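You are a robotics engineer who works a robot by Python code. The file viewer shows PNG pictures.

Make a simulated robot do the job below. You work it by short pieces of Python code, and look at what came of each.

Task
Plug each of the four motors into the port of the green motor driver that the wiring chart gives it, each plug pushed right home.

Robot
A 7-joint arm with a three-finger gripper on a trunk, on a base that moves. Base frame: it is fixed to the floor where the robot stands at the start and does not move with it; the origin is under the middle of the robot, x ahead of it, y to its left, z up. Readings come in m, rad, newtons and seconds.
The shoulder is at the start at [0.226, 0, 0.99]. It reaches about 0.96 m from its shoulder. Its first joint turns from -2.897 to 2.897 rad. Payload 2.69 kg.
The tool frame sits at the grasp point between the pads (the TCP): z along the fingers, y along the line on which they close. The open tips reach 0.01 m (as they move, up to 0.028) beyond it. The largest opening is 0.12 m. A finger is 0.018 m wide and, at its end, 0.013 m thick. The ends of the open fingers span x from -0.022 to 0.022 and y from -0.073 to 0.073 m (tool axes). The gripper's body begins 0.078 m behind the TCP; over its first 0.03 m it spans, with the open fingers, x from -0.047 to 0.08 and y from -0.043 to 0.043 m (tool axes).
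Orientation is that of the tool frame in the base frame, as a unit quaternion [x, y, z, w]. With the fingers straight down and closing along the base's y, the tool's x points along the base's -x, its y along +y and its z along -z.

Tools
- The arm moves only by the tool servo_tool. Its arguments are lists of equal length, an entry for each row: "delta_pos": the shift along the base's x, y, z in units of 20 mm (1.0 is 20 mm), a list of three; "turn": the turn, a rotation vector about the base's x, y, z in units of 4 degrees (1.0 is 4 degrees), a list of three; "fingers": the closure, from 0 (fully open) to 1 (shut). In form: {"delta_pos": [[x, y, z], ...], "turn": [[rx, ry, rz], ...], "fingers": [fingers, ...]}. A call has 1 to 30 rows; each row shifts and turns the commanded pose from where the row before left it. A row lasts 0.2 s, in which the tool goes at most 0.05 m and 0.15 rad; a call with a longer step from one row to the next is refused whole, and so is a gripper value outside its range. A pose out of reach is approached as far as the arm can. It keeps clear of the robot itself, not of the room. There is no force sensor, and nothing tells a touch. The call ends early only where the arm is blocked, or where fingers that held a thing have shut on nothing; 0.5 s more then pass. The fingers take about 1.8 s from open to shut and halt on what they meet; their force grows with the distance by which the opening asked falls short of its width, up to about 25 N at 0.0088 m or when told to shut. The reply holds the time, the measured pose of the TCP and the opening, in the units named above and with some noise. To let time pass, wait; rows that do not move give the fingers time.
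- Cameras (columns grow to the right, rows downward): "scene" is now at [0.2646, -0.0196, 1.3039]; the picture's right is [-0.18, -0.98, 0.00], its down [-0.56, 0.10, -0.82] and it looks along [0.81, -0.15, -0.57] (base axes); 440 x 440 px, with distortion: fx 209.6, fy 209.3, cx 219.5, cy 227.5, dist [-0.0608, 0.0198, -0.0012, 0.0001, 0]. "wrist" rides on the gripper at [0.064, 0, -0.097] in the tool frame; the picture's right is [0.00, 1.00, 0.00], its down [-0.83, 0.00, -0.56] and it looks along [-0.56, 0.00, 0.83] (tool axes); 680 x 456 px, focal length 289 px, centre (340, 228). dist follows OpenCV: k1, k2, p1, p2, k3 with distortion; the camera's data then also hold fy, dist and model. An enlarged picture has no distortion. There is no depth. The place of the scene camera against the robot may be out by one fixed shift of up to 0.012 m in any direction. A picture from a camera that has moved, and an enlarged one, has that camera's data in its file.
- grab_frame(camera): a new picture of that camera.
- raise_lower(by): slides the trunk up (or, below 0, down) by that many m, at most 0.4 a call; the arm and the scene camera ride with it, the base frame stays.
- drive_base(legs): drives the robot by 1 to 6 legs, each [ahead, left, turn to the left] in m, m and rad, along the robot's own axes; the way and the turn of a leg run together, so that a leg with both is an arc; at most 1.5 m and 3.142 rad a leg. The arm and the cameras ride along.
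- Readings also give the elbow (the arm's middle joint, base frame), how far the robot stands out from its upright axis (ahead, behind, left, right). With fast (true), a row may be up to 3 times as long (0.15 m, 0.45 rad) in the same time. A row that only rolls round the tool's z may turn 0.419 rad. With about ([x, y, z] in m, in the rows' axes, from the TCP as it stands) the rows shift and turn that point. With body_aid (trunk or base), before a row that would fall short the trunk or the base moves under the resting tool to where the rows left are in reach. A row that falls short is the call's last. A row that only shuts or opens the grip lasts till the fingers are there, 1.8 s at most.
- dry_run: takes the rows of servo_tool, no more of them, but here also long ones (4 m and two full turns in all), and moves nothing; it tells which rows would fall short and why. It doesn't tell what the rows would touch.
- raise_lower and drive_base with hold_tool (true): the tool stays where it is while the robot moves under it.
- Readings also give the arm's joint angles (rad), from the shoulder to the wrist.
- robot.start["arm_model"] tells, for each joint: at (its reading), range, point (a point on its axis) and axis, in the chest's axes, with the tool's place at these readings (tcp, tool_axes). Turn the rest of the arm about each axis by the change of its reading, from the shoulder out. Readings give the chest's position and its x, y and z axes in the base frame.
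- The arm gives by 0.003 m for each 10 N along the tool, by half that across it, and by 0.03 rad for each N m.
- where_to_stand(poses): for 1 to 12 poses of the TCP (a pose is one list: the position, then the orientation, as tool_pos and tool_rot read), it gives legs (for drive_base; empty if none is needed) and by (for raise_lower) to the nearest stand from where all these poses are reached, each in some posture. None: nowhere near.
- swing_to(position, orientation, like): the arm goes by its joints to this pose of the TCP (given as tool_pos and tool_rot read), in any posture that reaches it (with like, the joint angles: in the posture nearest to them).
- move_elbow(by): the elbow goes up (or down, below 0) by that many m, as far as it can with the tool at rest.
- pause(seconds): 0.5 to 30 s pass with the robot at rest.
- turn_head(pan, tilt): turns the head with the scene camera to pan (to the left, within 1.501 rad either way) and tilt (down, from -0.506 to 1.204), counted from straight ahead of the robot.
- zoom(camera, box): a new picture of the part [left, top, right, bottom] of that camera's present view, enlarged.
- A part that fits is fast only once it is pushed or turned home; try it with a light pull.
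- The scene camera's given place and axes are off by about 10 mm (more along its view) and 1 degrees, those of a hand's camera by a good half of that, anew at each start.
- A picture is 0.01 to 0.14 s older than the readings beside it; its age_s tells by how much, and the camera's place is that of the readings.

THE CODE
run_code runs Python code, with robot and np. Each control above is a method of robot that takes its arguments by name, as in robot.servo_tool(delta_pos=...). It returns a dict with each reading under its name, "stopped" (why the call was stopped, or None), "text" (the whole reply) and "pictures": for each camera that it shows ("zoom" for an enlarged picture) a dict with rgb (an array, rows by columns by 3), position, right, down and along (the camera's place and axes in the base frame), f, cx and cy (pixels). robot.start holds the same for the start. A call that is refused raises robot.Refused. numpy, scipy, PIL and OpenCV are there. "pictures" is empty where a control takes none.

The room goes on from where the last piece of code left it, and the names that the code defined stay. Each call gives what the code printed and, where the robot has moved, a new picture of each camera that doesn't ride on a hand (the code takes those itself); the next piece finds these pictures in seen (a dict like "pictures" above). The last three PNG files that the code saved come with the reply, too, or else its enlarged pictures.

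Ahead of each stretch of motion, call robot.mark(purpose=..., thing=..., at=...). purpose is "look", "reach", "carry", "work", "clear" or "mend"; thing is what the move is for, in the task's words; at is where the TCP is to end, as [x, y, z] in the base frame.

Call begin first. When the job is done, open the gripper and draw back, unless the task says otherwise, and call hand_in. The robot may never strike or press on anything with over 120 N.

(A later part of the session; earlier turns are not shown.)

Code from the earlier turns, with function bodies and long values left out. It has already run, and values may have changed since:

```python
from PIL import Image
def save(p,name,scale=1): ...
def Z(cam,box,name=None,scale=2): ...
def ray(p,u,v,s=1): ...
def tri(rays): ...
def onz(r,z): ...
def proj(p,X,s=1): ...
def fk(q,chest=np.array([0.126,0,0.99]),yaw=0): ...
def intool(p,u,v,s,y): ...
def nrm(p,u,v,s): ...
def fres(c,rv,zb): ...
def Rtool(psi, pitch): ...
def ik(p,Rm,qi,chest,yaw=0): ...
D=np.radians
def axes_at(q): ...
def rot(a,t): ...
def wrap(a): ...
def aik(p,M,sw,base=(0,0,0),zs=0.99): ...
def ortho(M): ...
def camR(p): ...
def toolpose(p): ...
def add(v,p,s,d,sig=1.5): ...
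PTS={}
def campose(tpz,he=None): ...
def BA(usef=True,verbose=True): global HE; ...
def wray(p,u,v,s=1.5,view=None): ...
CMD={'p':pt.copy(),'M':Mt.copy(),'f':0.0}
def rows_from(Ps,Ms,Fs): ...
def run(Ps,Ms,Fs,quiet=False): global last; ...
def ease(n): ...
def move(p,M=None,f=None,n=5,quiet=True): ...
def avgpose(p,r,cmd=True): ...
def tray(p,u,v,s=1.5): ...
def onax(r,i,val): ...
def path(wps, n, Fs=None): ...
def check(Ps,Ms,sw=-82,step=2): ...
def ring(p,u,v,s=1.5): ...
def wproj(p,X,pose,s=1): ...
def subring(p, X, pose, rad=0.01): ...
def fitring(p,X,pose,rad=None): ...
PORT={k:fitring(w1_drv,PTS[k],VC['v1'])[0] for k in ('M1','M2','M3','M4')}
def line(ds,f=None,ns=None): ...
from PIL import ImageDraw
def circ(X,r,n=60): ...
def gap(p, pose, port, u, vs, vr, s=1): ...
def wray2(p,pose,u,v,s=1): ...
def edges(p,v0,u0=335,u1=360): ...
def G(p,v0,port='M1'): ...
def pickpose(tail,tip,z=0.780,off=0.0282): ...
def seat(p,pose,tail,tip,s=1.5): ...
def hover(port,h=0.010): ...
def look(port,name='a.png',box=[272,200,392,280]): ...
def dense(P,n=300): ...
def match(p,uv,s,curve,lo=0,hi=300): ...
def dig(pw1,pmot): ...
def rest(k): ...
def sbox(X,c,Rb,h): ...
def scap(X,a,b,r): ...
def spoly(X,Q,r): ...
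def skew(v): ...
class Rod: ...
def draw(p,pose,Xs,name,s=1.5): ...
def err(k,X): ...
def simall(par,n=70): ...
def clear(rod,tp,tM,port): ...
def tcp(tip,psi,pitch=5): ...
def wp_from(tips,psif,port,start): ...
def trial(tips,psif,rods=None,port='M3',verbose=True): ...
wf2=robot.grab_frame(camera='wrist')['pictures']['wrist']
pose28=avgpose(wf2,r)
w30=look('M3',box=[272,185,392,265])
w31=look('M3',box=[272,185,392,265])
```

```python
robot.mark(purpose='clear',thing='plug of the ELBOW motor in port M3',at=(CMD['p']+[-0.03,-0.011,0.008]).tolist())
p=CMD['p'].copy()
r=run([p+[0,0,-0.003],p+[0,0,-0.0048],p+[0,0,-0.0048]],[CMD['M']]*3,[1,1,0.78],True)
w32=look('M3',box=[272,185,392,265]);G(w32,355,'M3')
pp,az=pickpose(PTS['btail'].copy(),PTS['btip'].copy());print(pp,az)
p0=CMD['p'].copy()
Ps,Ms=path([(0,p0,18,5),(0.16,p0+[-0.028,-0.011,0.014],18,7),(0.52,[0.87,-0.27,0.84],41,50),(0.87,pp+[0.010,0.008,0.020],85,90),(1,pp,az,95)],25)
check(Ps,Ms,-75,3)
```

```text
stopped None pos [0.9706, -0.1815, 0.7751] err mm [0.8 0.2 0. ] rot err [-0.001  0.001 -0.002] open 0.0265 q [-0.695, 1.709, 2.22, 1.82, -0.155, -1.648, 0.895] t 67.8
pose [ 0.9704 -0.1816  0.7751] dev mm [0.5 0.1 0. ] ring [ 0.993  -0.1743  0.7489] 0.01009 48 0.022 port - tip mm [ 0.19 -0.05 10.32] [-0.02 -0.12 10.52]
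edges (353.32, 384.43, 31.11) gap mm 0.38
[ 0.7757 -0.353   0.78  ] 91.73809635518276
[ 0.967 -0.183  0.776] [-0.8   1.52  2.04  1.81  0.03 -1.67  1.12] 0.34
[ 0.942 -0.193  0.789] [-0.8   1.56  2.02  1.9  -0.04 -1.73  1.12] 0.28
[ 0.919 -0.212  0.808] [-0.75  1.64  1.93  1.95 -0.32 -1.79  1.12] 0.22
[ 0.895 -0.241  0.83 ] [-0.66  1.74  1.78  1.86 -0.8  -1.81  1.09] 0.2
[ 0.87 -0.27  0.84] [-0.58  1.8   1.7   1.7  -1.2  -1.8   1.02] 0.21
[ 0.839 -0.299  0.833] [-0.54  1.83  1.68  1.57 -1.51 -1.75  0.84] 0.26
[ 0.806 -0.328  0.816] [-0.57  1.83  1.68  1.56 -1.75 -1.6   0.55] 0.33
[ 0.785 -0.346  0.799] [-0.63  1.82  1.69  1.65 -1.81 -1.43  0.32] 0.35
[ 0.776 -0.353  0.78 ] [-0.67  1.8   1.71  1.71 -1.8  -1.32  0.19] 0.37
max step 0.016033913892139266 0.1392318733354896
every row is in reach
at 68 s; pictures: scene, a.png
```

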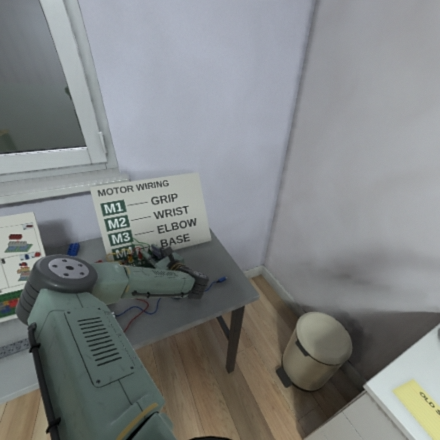

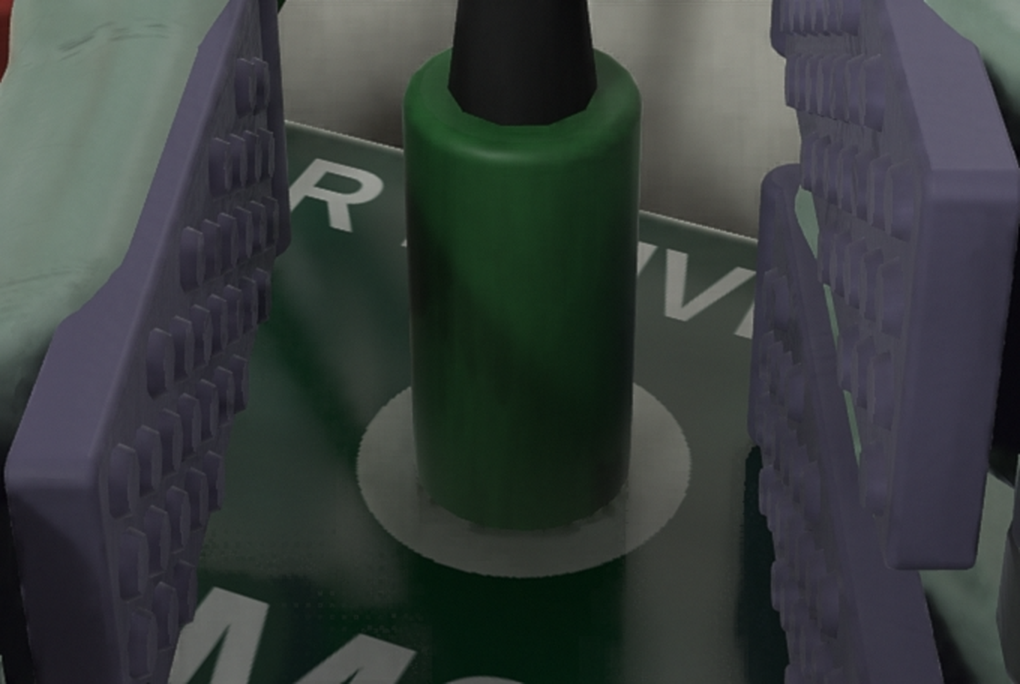

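```python
robot.mark(purpose='reach',thing='plug of the BASE motor (blue)',at=[pp[0],pp[1],0.7498])
r=run(Ps,Ms,[0.78]*len(Ps),True)
w33=Z('wrist',[275,135,415,229],'a.png',1.5)
s33=Z('scene',[80,205,260,365],'b.png')
pose=avgpose(w33,r);print(pose[0],wproj(w33,[PTS['btail'],PTS['btip']],pose,1.5))
```

```text
stopped None pos [0.7764, -0.3527, 0.7799] err mm [ 0.7  0.3 -0.1] rot err [-0.002 -0.003 -0.003] open 0.0265 q [-0.696, 1.592, 1.522, 1.738, -1.614, -1.525, 0.159] t 73.2
[ 0.7758 -0.3523  0.7798] [[430.3451 121.9438]
 [434.1253 622.9266]]
at 73 s; pictures: scene, a.png, b.png
```

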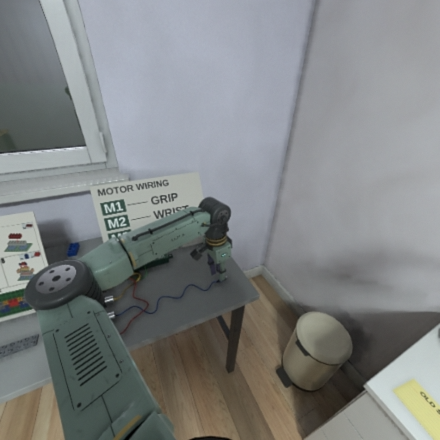

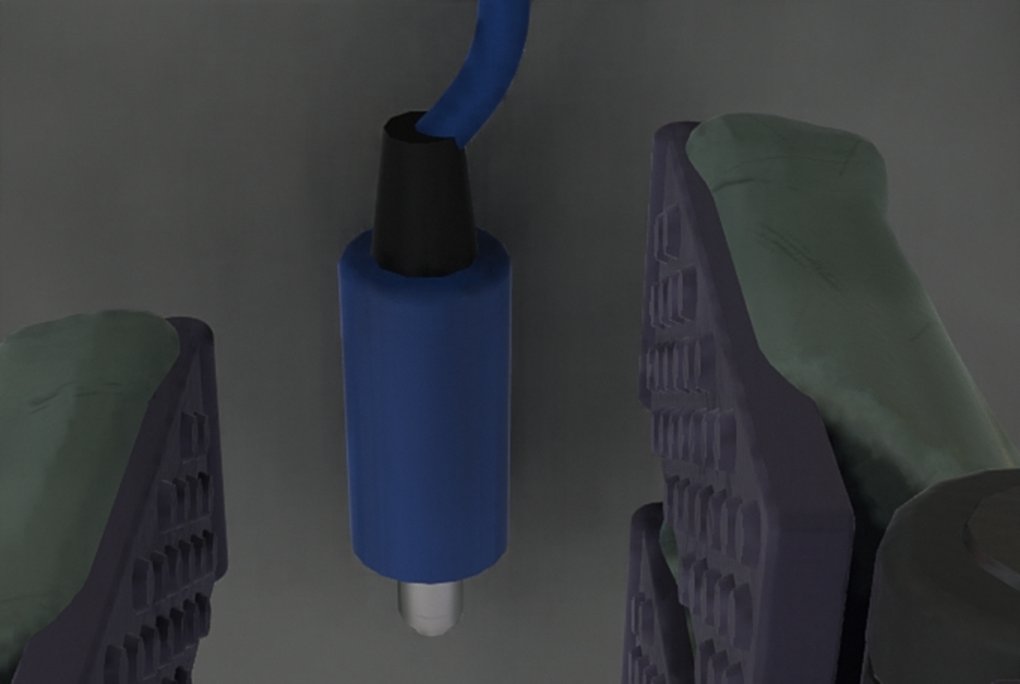

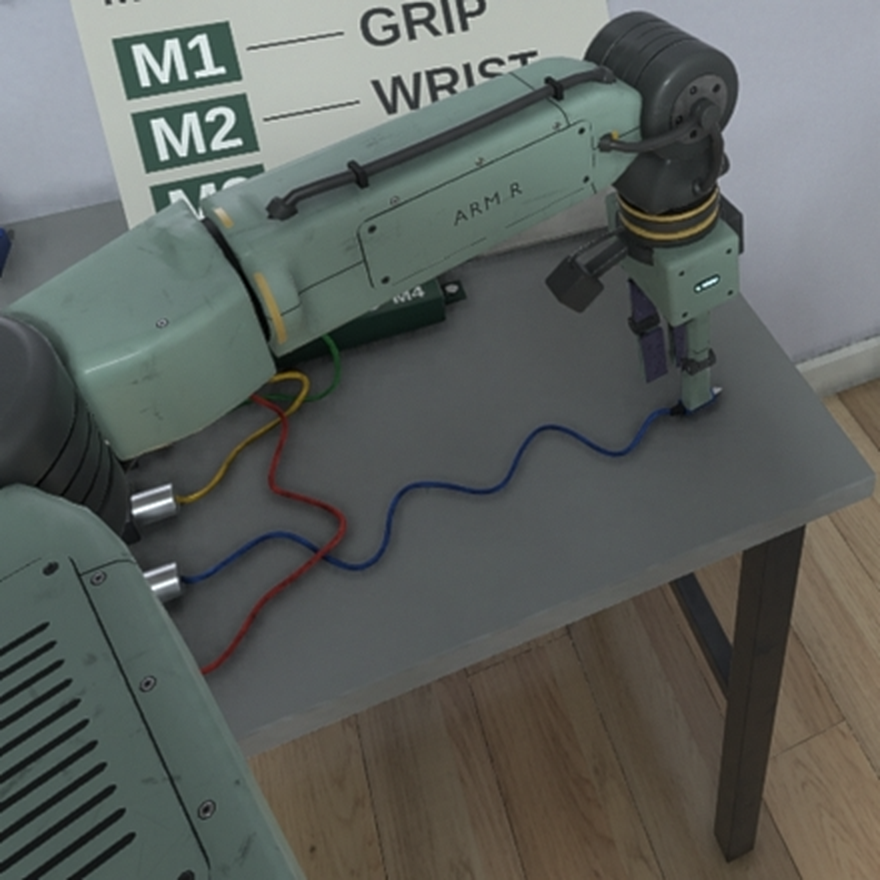

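```python
a,b=seat(w33,pose,(423,127),(431,627));pp,az=pickpose(a,b,0.7498,0.0279);print(a,b,pp,az)
robot.mark(purpose='reach',thing='plug of the BASE motor (blue)',at=pp.tolist())
r=move(pp,Rtool(D(az),D(95)),0.82,4)
r=move(CMD['p'],None,1.0,1)
w34=Z('wrist',[265,175,405,269],'a.png',1.5);r34=r
print(toolpose(w34)[0],r['elbow'])
```

```text
[ 0.775  -0.3451  0.7256] [ 0.7766 -0.3905  0.7256] [ 0.7753 -0.3537  0.7498] 92.06613658950383
stopped None pos [0.7767, -0.352, 0.7497] err mm [ 1.4  1.7 -0.1] rot err [-0.002  0.    -0.001] open 0.0217 q [-0.695, 1.548, 1.56, 1.737, -1.566, -1.497, 0.152] t 74.5
stopped None pos [0.7756, -0.3534, 0.7495] err mm [ 0.3  0.3 -0.3] rot err [-0.003 -0.001 -0.002] open 0.013 q [-0.695, 1.548, 1.56, 1.738, -1.562, -1.496, 0.15] t 75.2
[ 0.7768 -0.353   0.7488] [0.674, 0.0144, 0.978]
at 75 s; pictures: scene, a.png
```

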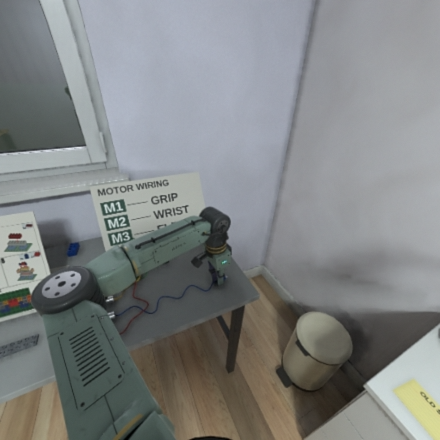

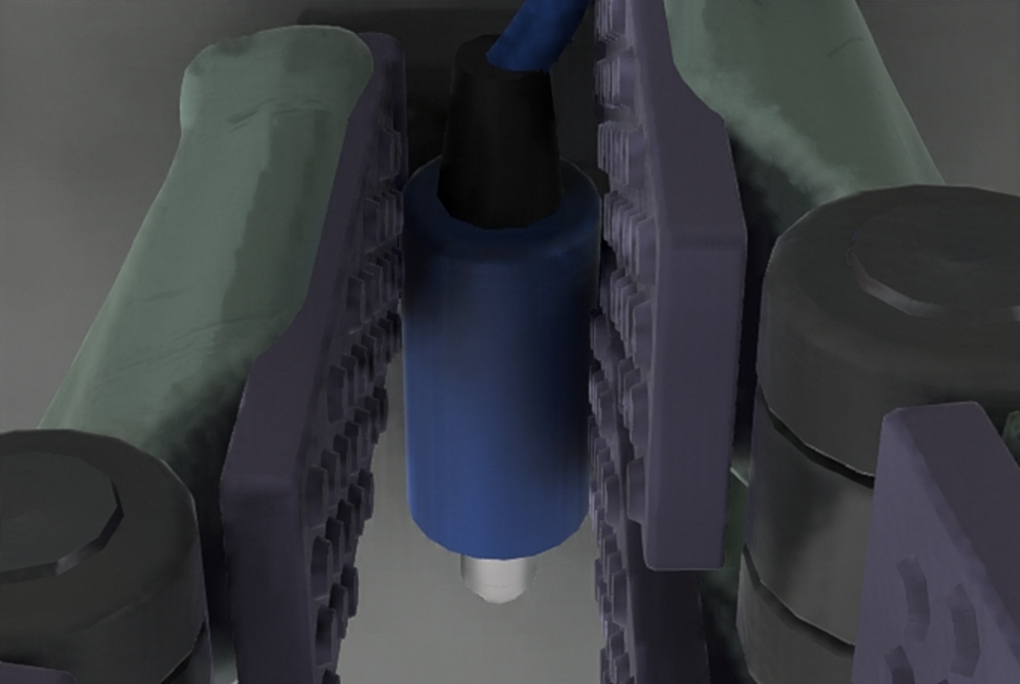

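```python
pose=avgpose(w34,r34,False);a,b=seat(w34,pose,(500,54),(498,593));A=(a-pose[0])@pose[1];B=(b-pose[0])@pose[1];print(a,b,A,B)
TIP=B.copy();Mi=Rtool(D(14),D(5))
ph=hover('M4');p0=CMD['p'].copy();print(ph)
cands={'plain':[(0,p0,az,95),(0.17,p0+[0.002,0.010,0.05],az-3,94),(0.54,[0.85,-0.27,0.87],42,55),(0.87,ph+[-0.010,-0.008,0.025],15,9),(1,ph,14,5)],
'left':[(0,p0,az,95),(0.17,p0+[0.002,0.014,0.055],az-3,94),(0.54,[0.85,-0.24,0.885],42,55),(0.86,ph+[-0.014,0.0,0.035],15,9),(1,ph,14,5)]}
for nm,W in cands.items():
    out=[];Xs=[]
    for par in [(0.06,1.0,0.3),(0.06,1.0,0.8),(0.06,0.5,0.8),(0.07,0.6,0.5),(0.07,1.5,0.8),(0.08,0.5,0.4)]:
        rod=Rod('b',p0,Rtool(D(az),D(95)),*par,plugs=('M1','M2','M3')).go_path(W,70)
        for h in np.linspace(0.002,0.014,5): rod.step(ph-[0,0,h],Mi)
        out.append(clear(rod,ph-[0,0,0.014],Mi,'M4'));Xs.append(rod.X)
    print(nm,out);draw(wf2,pose28,Xs,nm+'.png')
Ps,Ms=path(cands['left'],26);check(Ps,Ms,-76,3)
```

```text
[ 0.7763 -0.346   0.7256] [ 0.7774 -0.3918  0.7256] [0.0093 0.0003 0.0228] [-0.0364 -0.0002  0.0269]
[ 0.9669 -0.2156  0.7975]
plain [(99, 99, 99), (99, 99, 99), (99, 99, 99), (99, 99, 99), (99, 99, 99), (99, 99, 99)]
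left [(99, 99, 99), (99, 99, 99), (72, 83, 72), (99, 99, 99), (99, 99, 99), (99, 99, 99)]
[ 0.775 -0.353  0.755] [-0.66  1.75  1.73  1.72 -1.75 -1.3   0.18] 0.41
[ 0.777 -0.342  0.8  ] [-0.69  1.81  1.67  1.72 -1.81 -1.37  0.24] 0.35
[ 0.786 -0.318  0.833] [-0.7   1.85  1.62  1.68 -1.84 -1.51  0.42] 0.31
[ 0.81  -0.28   0.865] [-0.67  1.88  1.59  1.64 -1.71 -1.71  0.73] 0.29
[ 0.84  -0.247  0.883] [-0.7   1.88  1.58  1.74 -1.44 -1.81  1.  ] 0.2
[ 0.873 -0.231  0.88 ] [-0.72  1.83  1.63  1.86 -1.08 -1.81  1.14] 0.19
[ 0.917 -0.221  0.861] [-0.77  1.73  1.77  1.96 -0.56 -1.75  1.21] 0.25
[ 0.951 -0.216  0.835] [-0.8   1.62  1.91  1.93 -0.15 -1.67  1.21] 0.34
[ 0.965 -0.216  0.802] [-0.78  1.55  1.99  1.84  0.01 -1.64  1.17] 0.37
max step 0.018665238698375827 0.1413456454893571
every row is in reach
at 75 s; pictures: scene, plain.png, left.png
```

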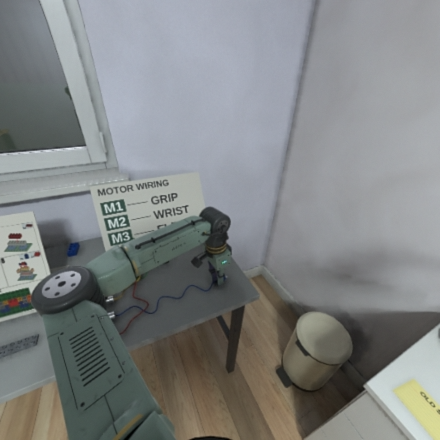

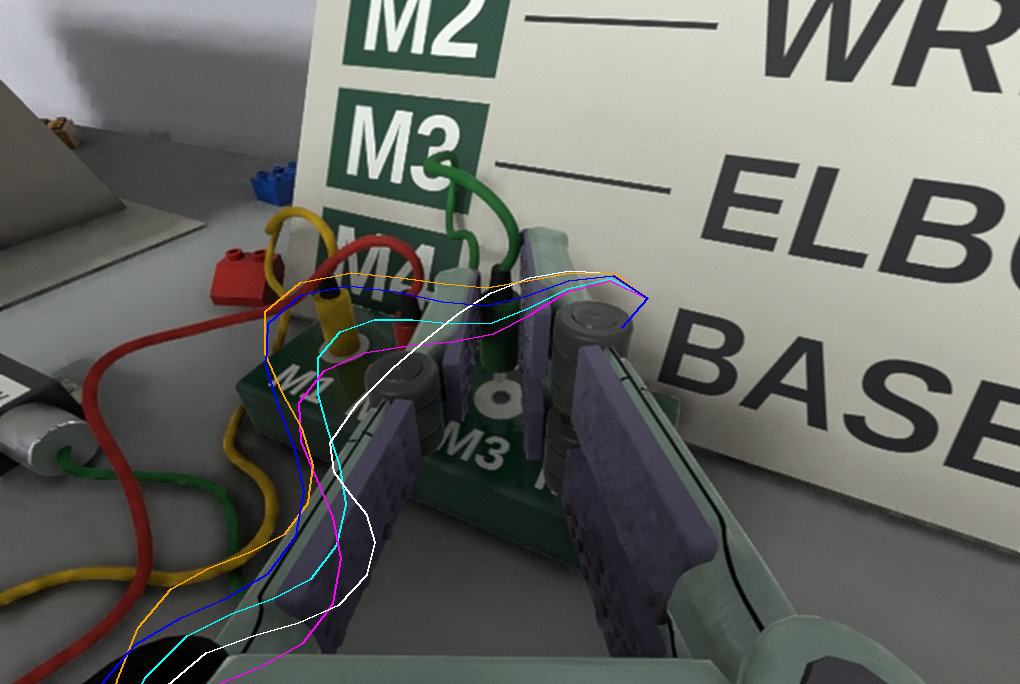

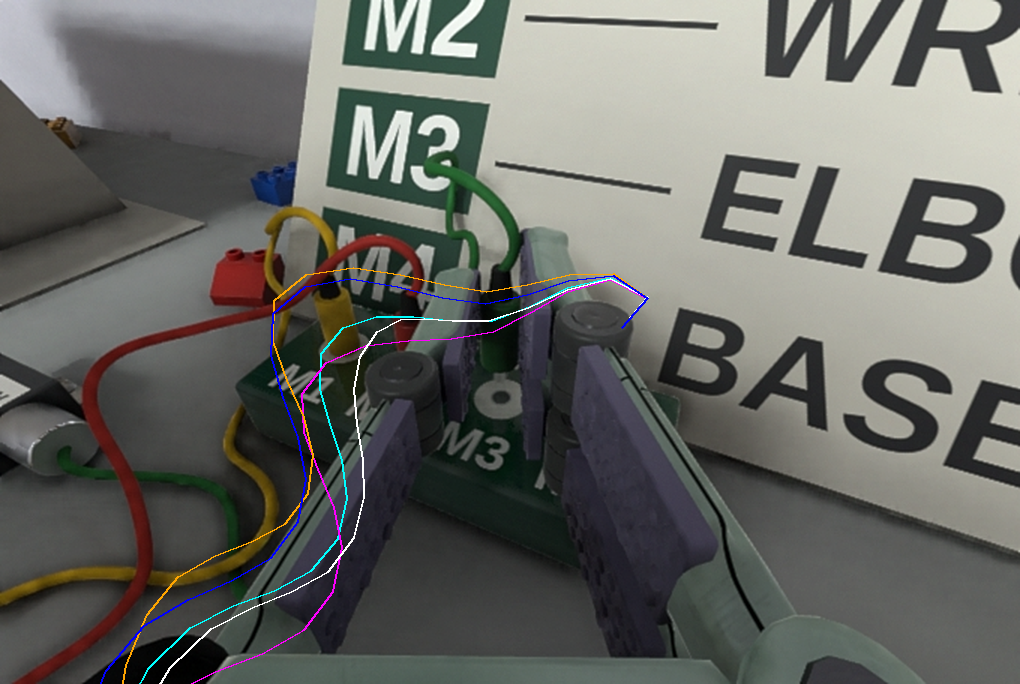

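```python
robot.mark(purpose='carry',thing='plug of the BASE motor (blue) to port M4',at=ph.tolist())
r=run(Ps,Ms,[1]*len(Ps),True)
save(robot.grab_frame(camera='wrist')['pictures']['wrist'],'b.png',1.5)
w35b=Z('wrist',[265,175,405,269],'c.png',1.5)
w35=look('M4',box=[272,205,392,285])
```

```text
stopped None pos [0.9668, -0.2161, 0.7969] err mm [-0.1 -0.5 -0.6] rot err [-0.001  0.005 -0.003] open 0.013 q [-0.658, 1.766, 2.204, 1.85, -0.185, -1.614, 0.902] t 80.8
pose [ 0.9673 -0.2158  0.7975] dev mm [ 0.4 -0.2  0. ] ring [ 0.9891 -0.2106  0.7489] 0.01005 50 0.02 port - tip mm [-0.96 -0.51 -9.9 ] [ -0.76  -0.46 -10.13]
at 81 s; pictures: scene, b.png, c.png, a.png
```

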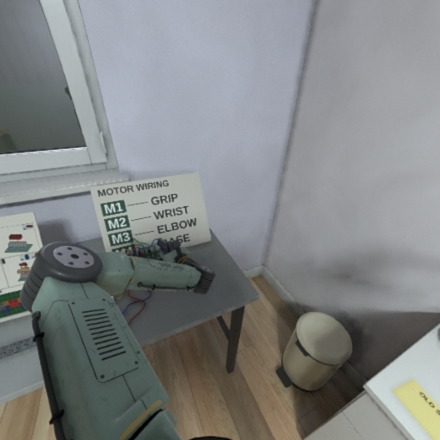

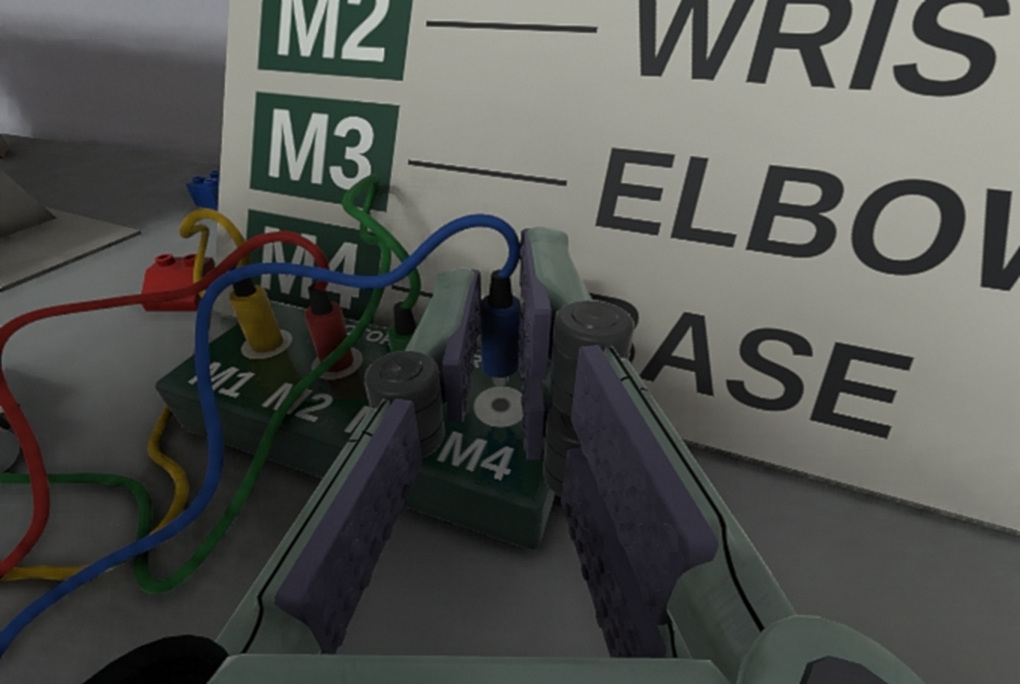

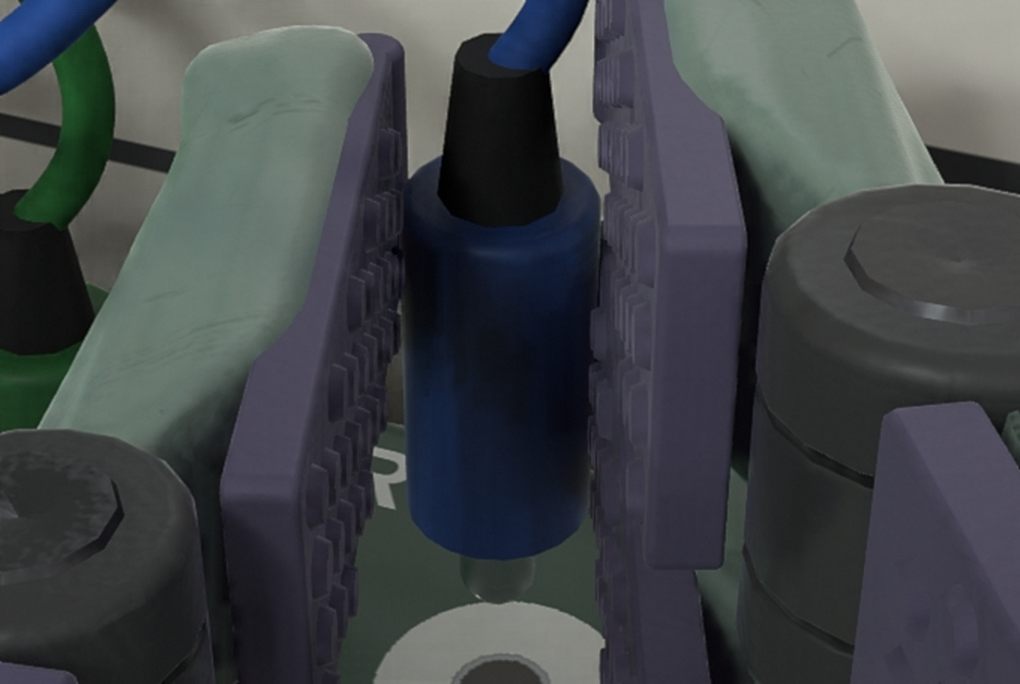

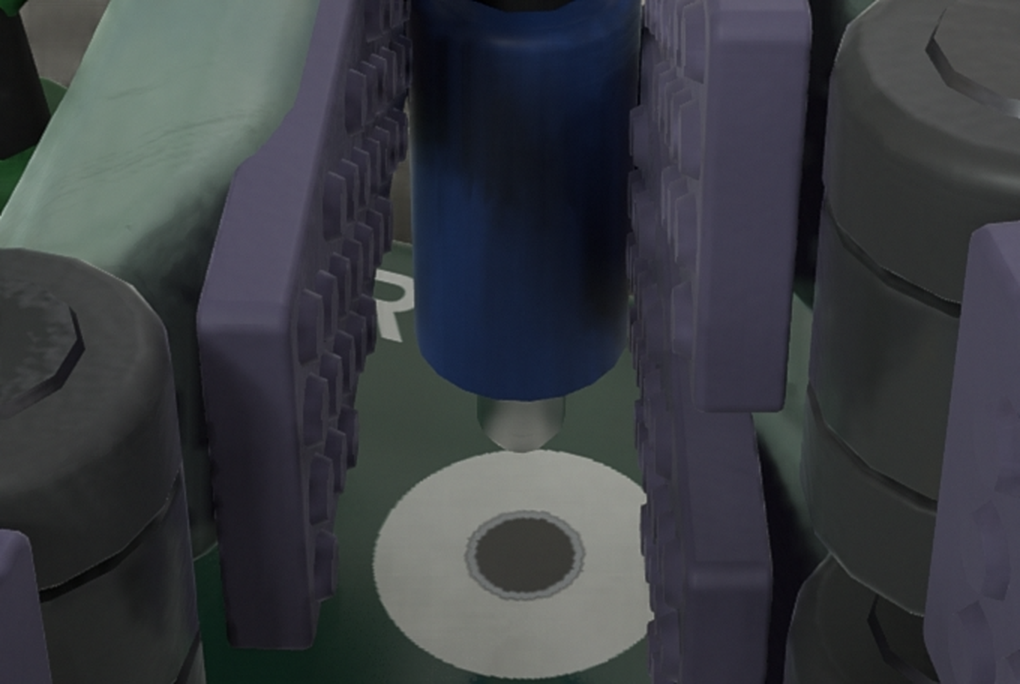

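```python
robot.mark(purpose='work',thing='push the BASE plug home in port M4',at=(CMD['p']+[-0.0008,-0.0004,-0.019]).tolist())
r=line([[-0.0005,-0.0003,-0.003],[-0.0003,-0.0001,-0.004],[0,0,-0.003],[0,0,-0.002],[0,0,-0.002]])
w36=look('M4',box=[272,185,392,265])
```

```text
stopped None pos [0.9665, -0.2155, 0.7852] err mm [0.4 0.5 1.7] rot err [-0.003 -0.002 -0.   ] open 0.013 q [-0.644, 1.735, 2.222, 1.827, -0.162, -1.63, 0.888] t 82.1
pose [ 0.967  -0.2152  0.7851] dev mm [0.9 0.8 1.6] ring [ 0.9905 -0.2085  0.7489] 0.0093 30 0.077 port - tip mm [0.44 0.94 2.34] [ 9.43  3.5  -6.62]
at 82 s; pictures: scene, a.png
```

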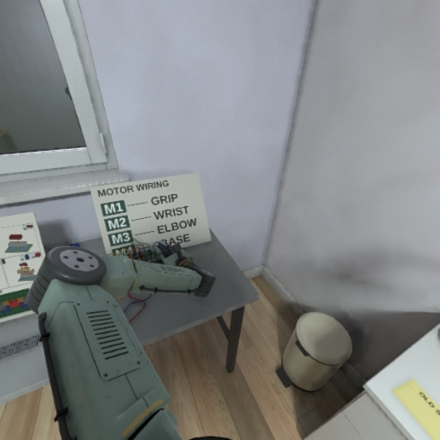

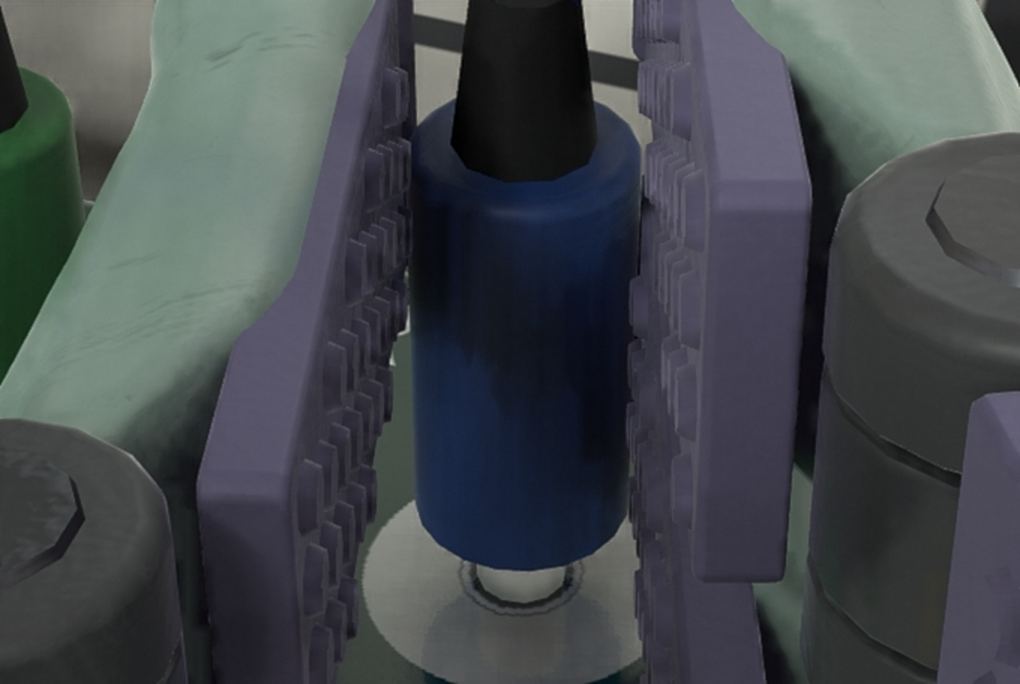

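```python
r=line([[0.0001,0.0001,-0.003],[0,0,-0.003],[0,0,-0.003],[0,0,-0.003],[0,0,-0.002],[0,0,-0.001]])
w37=look('M4',box=[272,185,392,265]);G(w37,380,'M4')
```

```text
stopped None pos [0.9662, -0.2158, 0.7778] err mm [-0.   0.1  9.3] rot err [-0.002 -0.022  0.007] open 0.013 q [-0.634, 1.709, 2.236, 1.806, -0.138, -1.644, 0.876] t 83.4
pose [ 0.9663 -0.2161  0.7778] dev mm [ 0.  -0.2  9.3] ring [ 0.9902 -0.2101  0.7489] 0.01015 34 0.042 port - tip mm [0.18 0.08 9.22] [-0.71 -0.17 10.03]
edges (379.94, 408.15, 28.21) gap mm 0.11
at 83 s; pictures: scene, a.png
```

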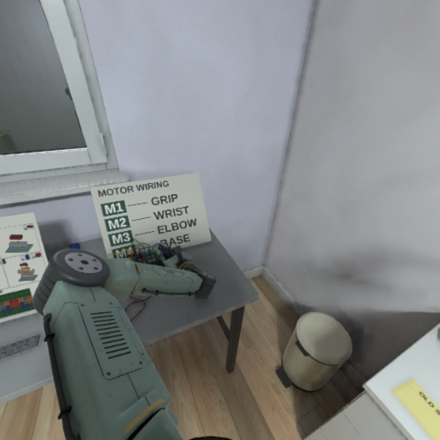

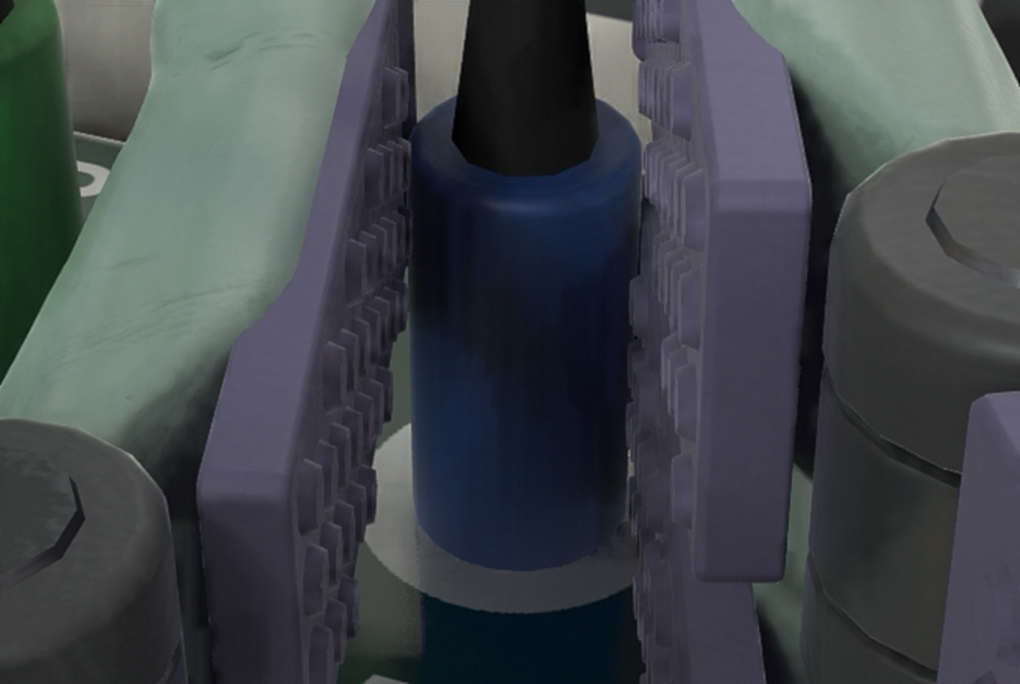

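```python
robot.mark(purpose='work',thing='light pull on the BASE plug in port M4',at=(CMD['p']+[0,0,0.013]).tolist())
r=line([[0,0,0.005],[0,0,0.004],[0,0,0.003],[0,0,0.001]])
w38=look('M4',box=[272,185,392,265]);G(w38,380,'M4')
save(robot.grab_frame(camera='wrist')['pictures']['wrist'],'b.png',1.5)
s38=Z('scene',[100,220,200,320],'c.png')
```

```text
stopped None pos [0.9681, -0.215, 0.7773] err mm [ 1.9  0.9 -4.2] rot err [-0.005  0.003  0.001] open 0.013 q [-0.637, 1.733, 2.238, 1.82, -0.168, -1.623, 0.873] t 84.3
pose [ 0.9676 -0.2151  0.7777] dev mm [ 1.3  0.8 -3.8] ring [ 0.99   -0.2096  0.7489] 0.01006 34 0.03 port - tip mm [-0.37 -0.16  9.92] [-0.25 -0.13  9.8 ]
edges (379.39, 410.46, 31.07) gap mm 0.36
at 84 s; pictures: scene, a.png, b.png, c.png
```

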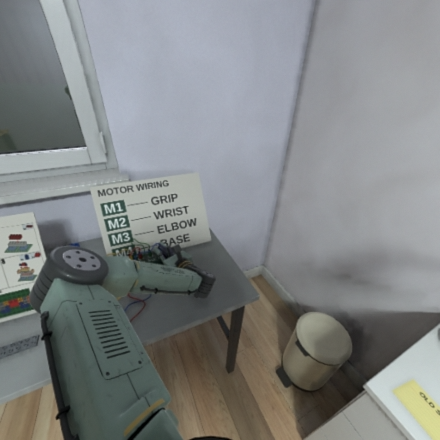

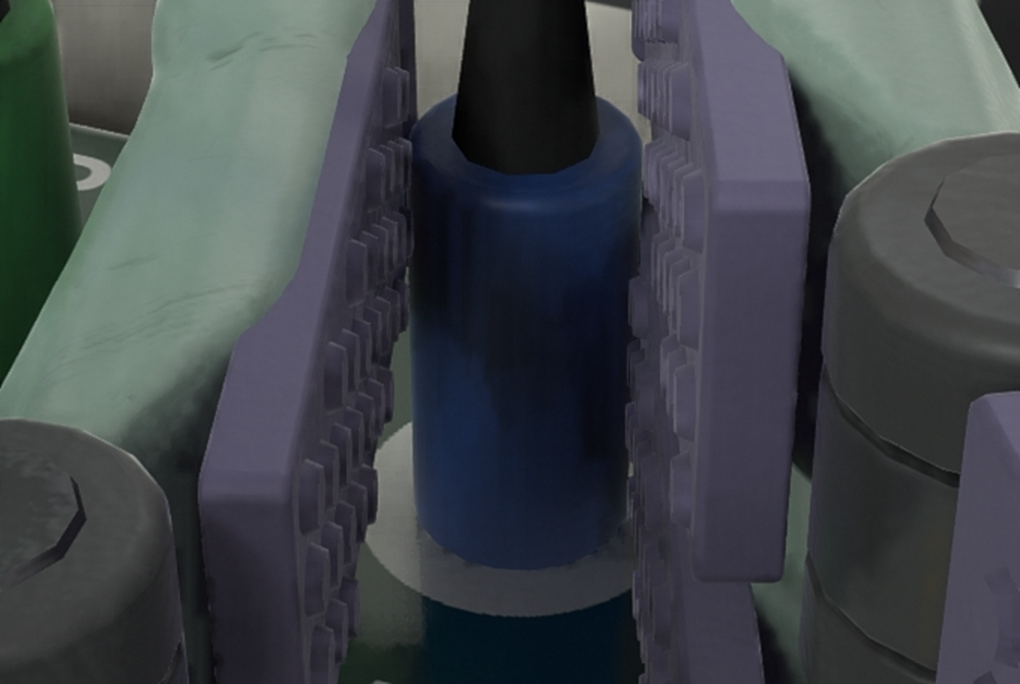

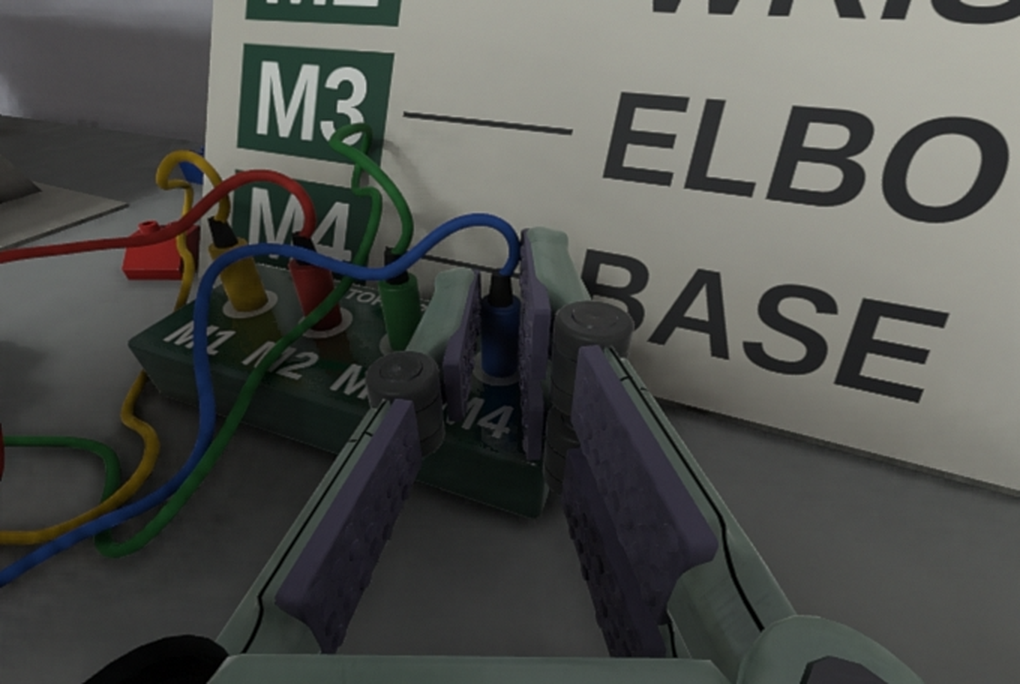

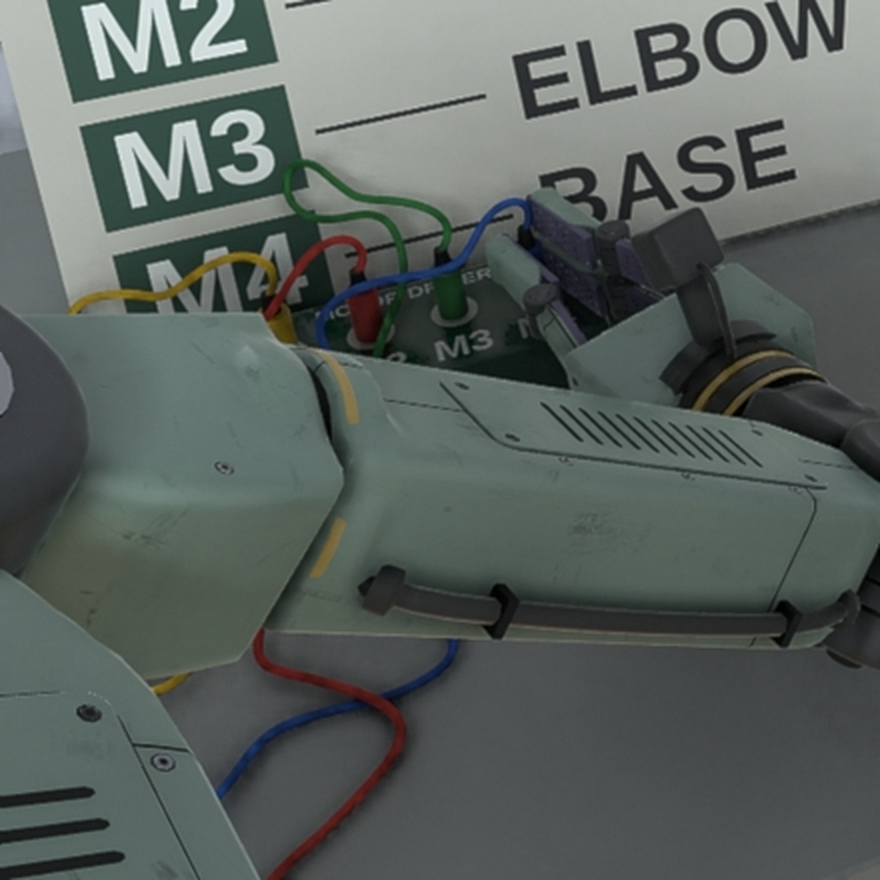

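```python
robot.mark(purpose='clear',thing='plug of the BASE motor in port M4',at=[0.87,-0.22,0.87])
p=CMD['p'].copy()
r=run([p+[0,0,-0.003],p+[0,0,-0.005],p+[0,0,-0.005]],[CMD['M']]*3,[1,1,0.78],True)
w39=look('M4',box=[272,185,392,265]);G(w39,362,'M4')
p0=CMD['p'].copy()
Ps,Ms=path([(0,p0,14,5),(0.3,p0+[-0.034,-0.010,0.008],14,6),(0.7,[0.89,-0.223,0.85],14,15),(1,[0.87,-0.22,0.87],14,20)],15)
check(Ps,Ms,-66,2)
```

```text
stopped None pos [0.9645, -0.2162, 0.7761] err mm [-1.7 -0.3 -0.4] rot err [ 0.003 -0.003 -0.   ] open 0.0267 q [-0.632, 1.726, 2.244, 1.819, -0.159, -1.63, 0.873] t 85.4
pose [ 0.9656 -0.2156  0.7757] dev mm [-0.7  0.3 -0.8] ring [ 0.9896 -0.21    0.7489] 0.01011 54 0.016 port - tip mm [ 1.04 -0.4  11.76] [ 0.58 -0.53 12.17]
edges (354.74, 383.96, 29.22) gap mm 0.18
[ 0.963 -0.217  0.777] [-0.69  1.63  2.14  1.81 -0.07 -1.64  1.  ] 0.36
[ 0.946 -0.223  0.78 ] [-0.68  1.64  2.13  1.86 -0.09 -1.69  0.99] 0.32
[ 0.929 -0.226  0.787] [-0.69  1.66  2.13  1.92 -0.12 -1.73  0.99] 0.28
[ 0.913 -0.225  0.808] [-0.71  1.72  2.08  2.   -0.2  -1.74  1.  ] 0.27
[ 0.899 -0.224  0.835] [-0.75  1.79  2.    2.08 -0.33 -1.73  1.03] 0.28
[ 0.887 -0.223  0.853] [-0.78  1.84  1.94  2.13 -0.42 -1.71  1.05] 0.29
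[ 0.876 -0.221  0.865] [-0.81  1.87  1.89  2.17 -0.51 -1.7   1.06] 0.29
[ 0.87 -0.22  0.87] [-0.82  1.89  1.86  2.19 -0.55 -1.7   1.07] 0.27
max step 0.015836330043667923 0.03256674153796038
every row is in reach
at 85 s; pictures: scene, a.png
```

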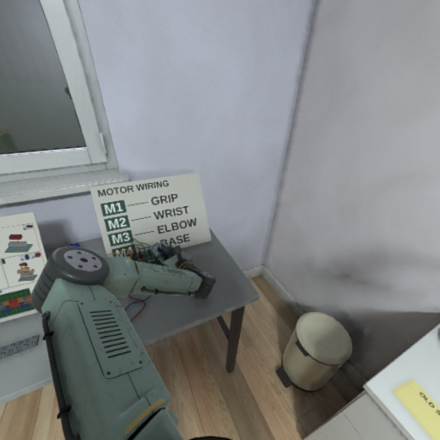

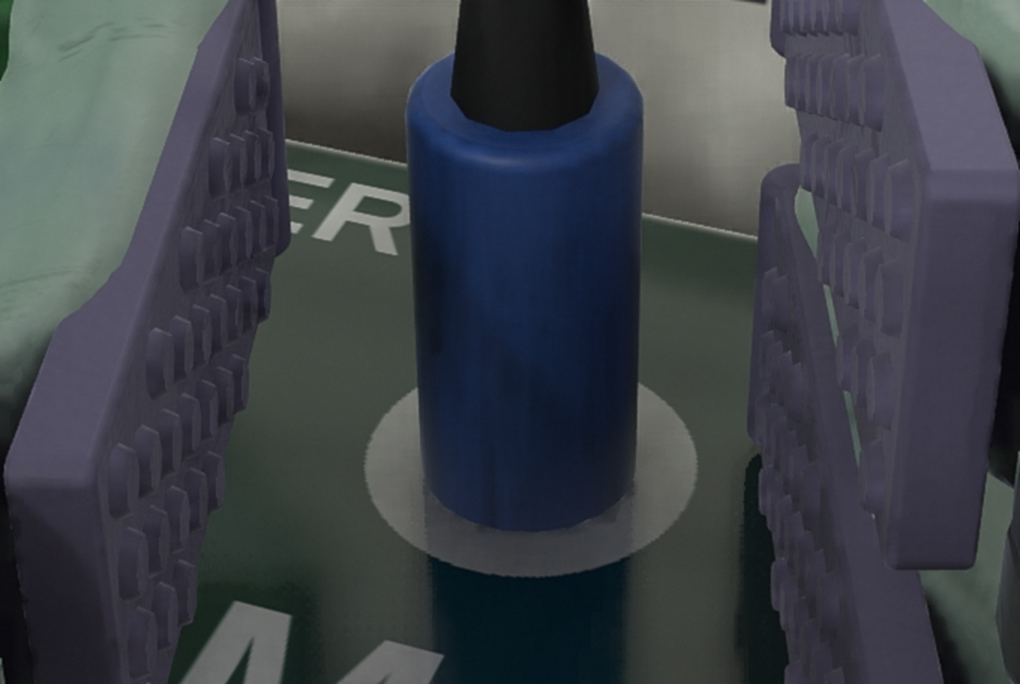

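```python
robot.mark(purpose='clear',thing='motor driver with its four plugs',at=[0.87,-0.22,0.87])
r=run(Ps,Ms,[0.78]*8+[0.6,0.4,0.2,0,0,0,0],True)
wf3=robot.grab_frame(camera='wrist')['pictures']['wrist'];save(wf3,'a.png',1.5);pose=avgpose(wf3,r)
c=wproj(wf3,(PORT['M1']+PORT['M4'])/2+[0,0,0.01],pose)[0]
w40=Z('wrist',[int(c[0]-80),int(c[1]-54),int(c[0]+80),int(c[1]+54)],'b.png',2)
tiles=[]
for k in ('M1','M2','M3','M4'):
    c=wproj(wf3,PORT[k],pose)[0];p=Z('wrist',[int(c[0]-57),int(c[1]-45),int(c[0]+57),int(c[1]+31)])
    X,rad,n,e=fitring(p,PORT[k],pose);print(k,X,rad,n,e)
    im=Image.fromarray(np.clip(p['rgb']*1.5,0,255).astype(np.uint8)).resize((2040,1368),Image.LANCZOS);dr=ImageDraw.Draw(im)
    for cc,col in ((circ(X,0.01,30),'red'),(circ(X,0.0065,30),'cyan')):
        for q in wproj(p,cc,pose,3): dr.ellipse([q[0]-1,q[1]-1,q[0]+1,q[1]+1],fill=col)
    q=wproj(p,X,pose,3)[0];tiles.append(np.array(im.crop([int(q[0])-250,int(q[1])-250,int(q[0])+250,int(q[1])+180])))
Image.fromarray(np.vstack([np.hstack(tiles[:2]),np.hstack(tiles[2:])])).save('c.png')
```

```text
stopped None pos [0.8706, -0.2183, 0.8698] err mm [ 0.6  1.7 -0.2] rot err [0.004 0.004 0.001] open 0.1201 q [-0.822, 1.937, 1.894, 2.204, -0.581, -1.669, 1.03] t 88.9
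M1 [ 0.9994 -0.1022  0.7489] 0.010136426174761683 54 0.029753889676074546
M2 [ 0.9963 -0.1383  0.7489] 0.01011515996120953 45 0.018589502404660688
M3 [ 0.9932 -0.1743  0.7489] 0.010123805770344515 55 0.020572740771876083
M4 [ 0.9901 -0.2103  0.7489] 0.010116498626015007 55 0.018277174199065466
at 89 s; pictures: scene, a.png, b.png, c.png
```

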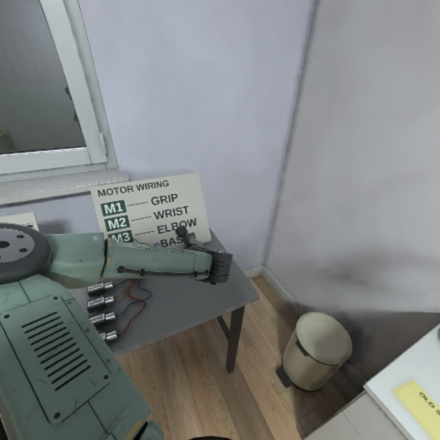

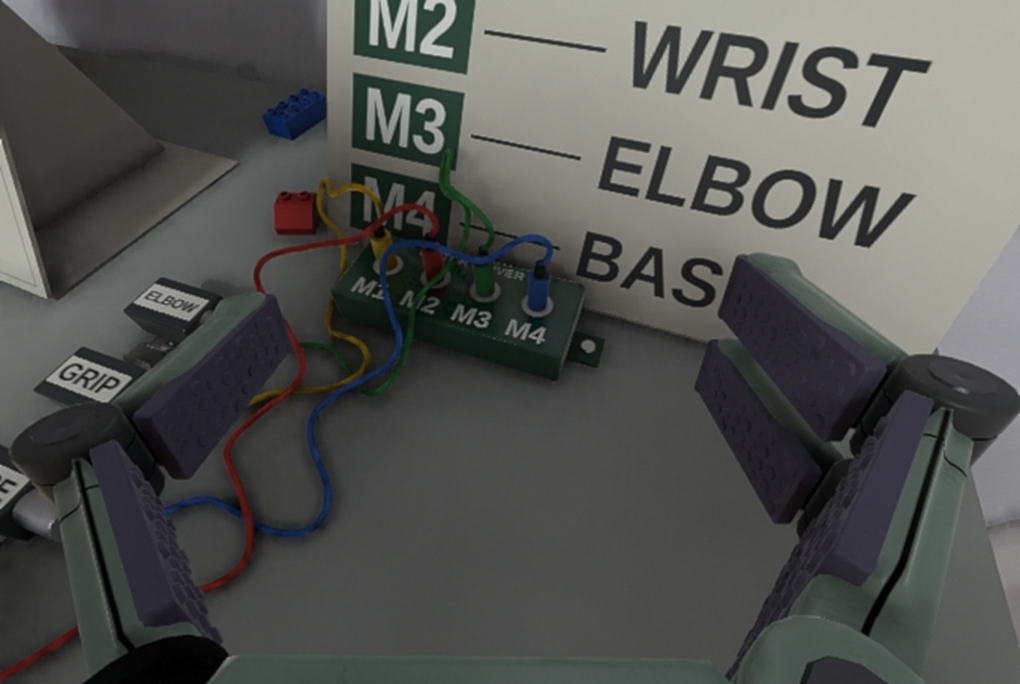

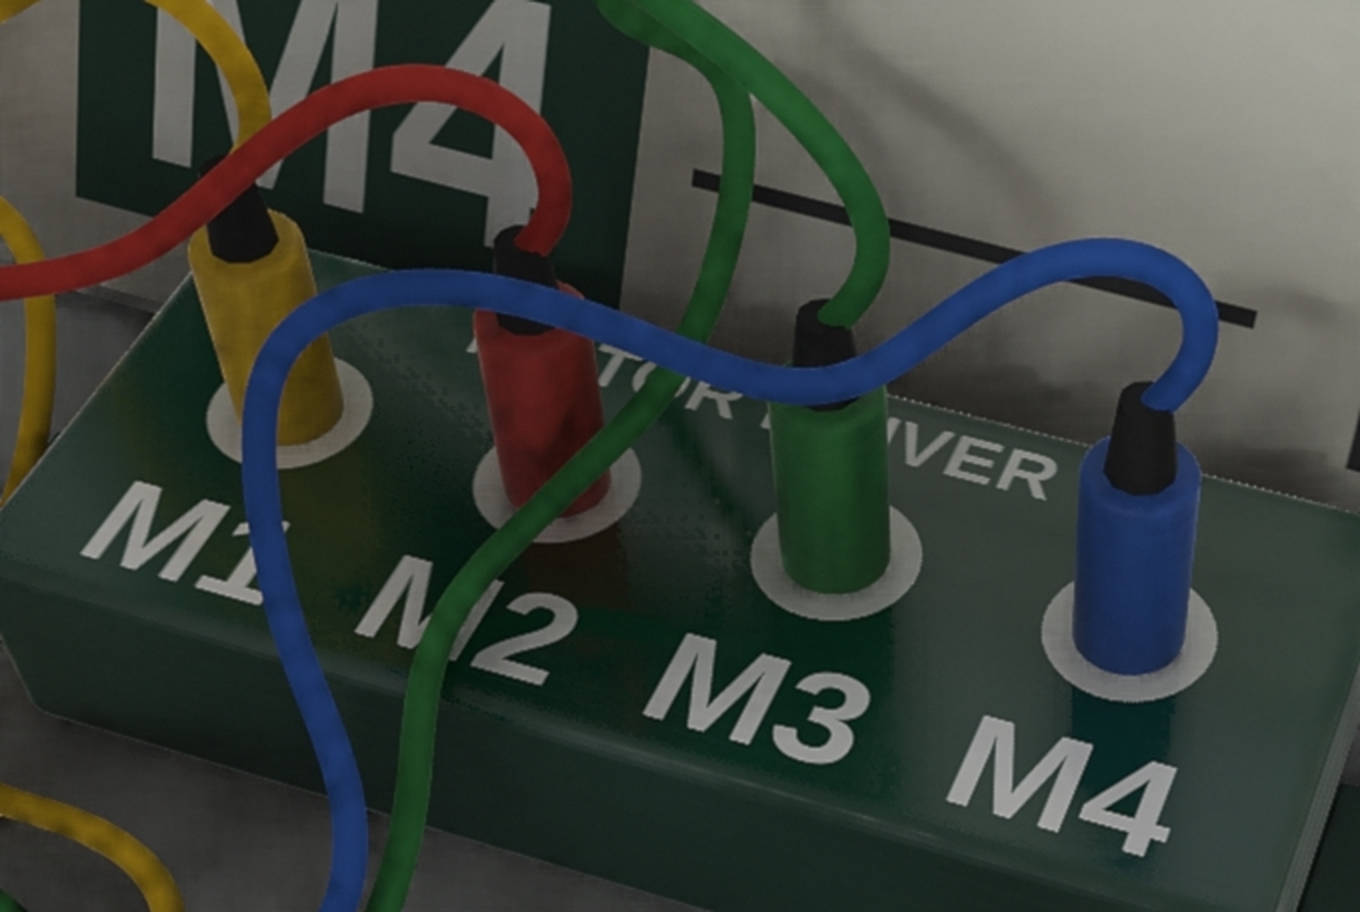

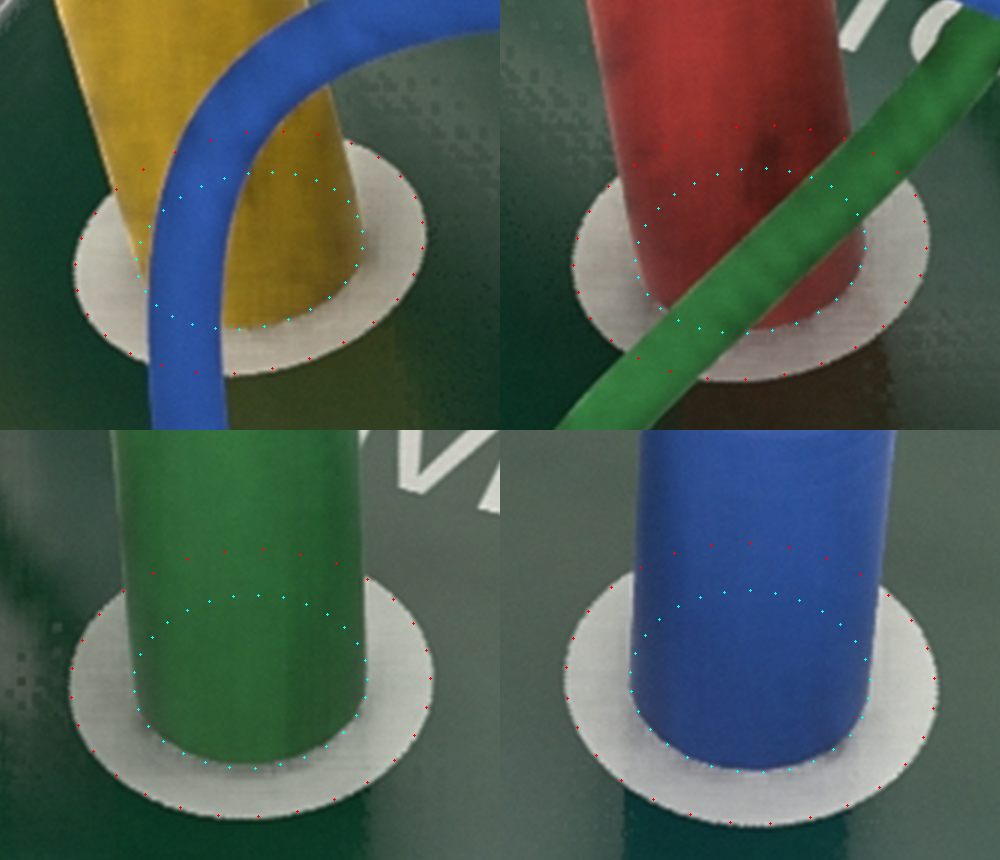

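Request:
hand_in()

```text
Handed in.
```

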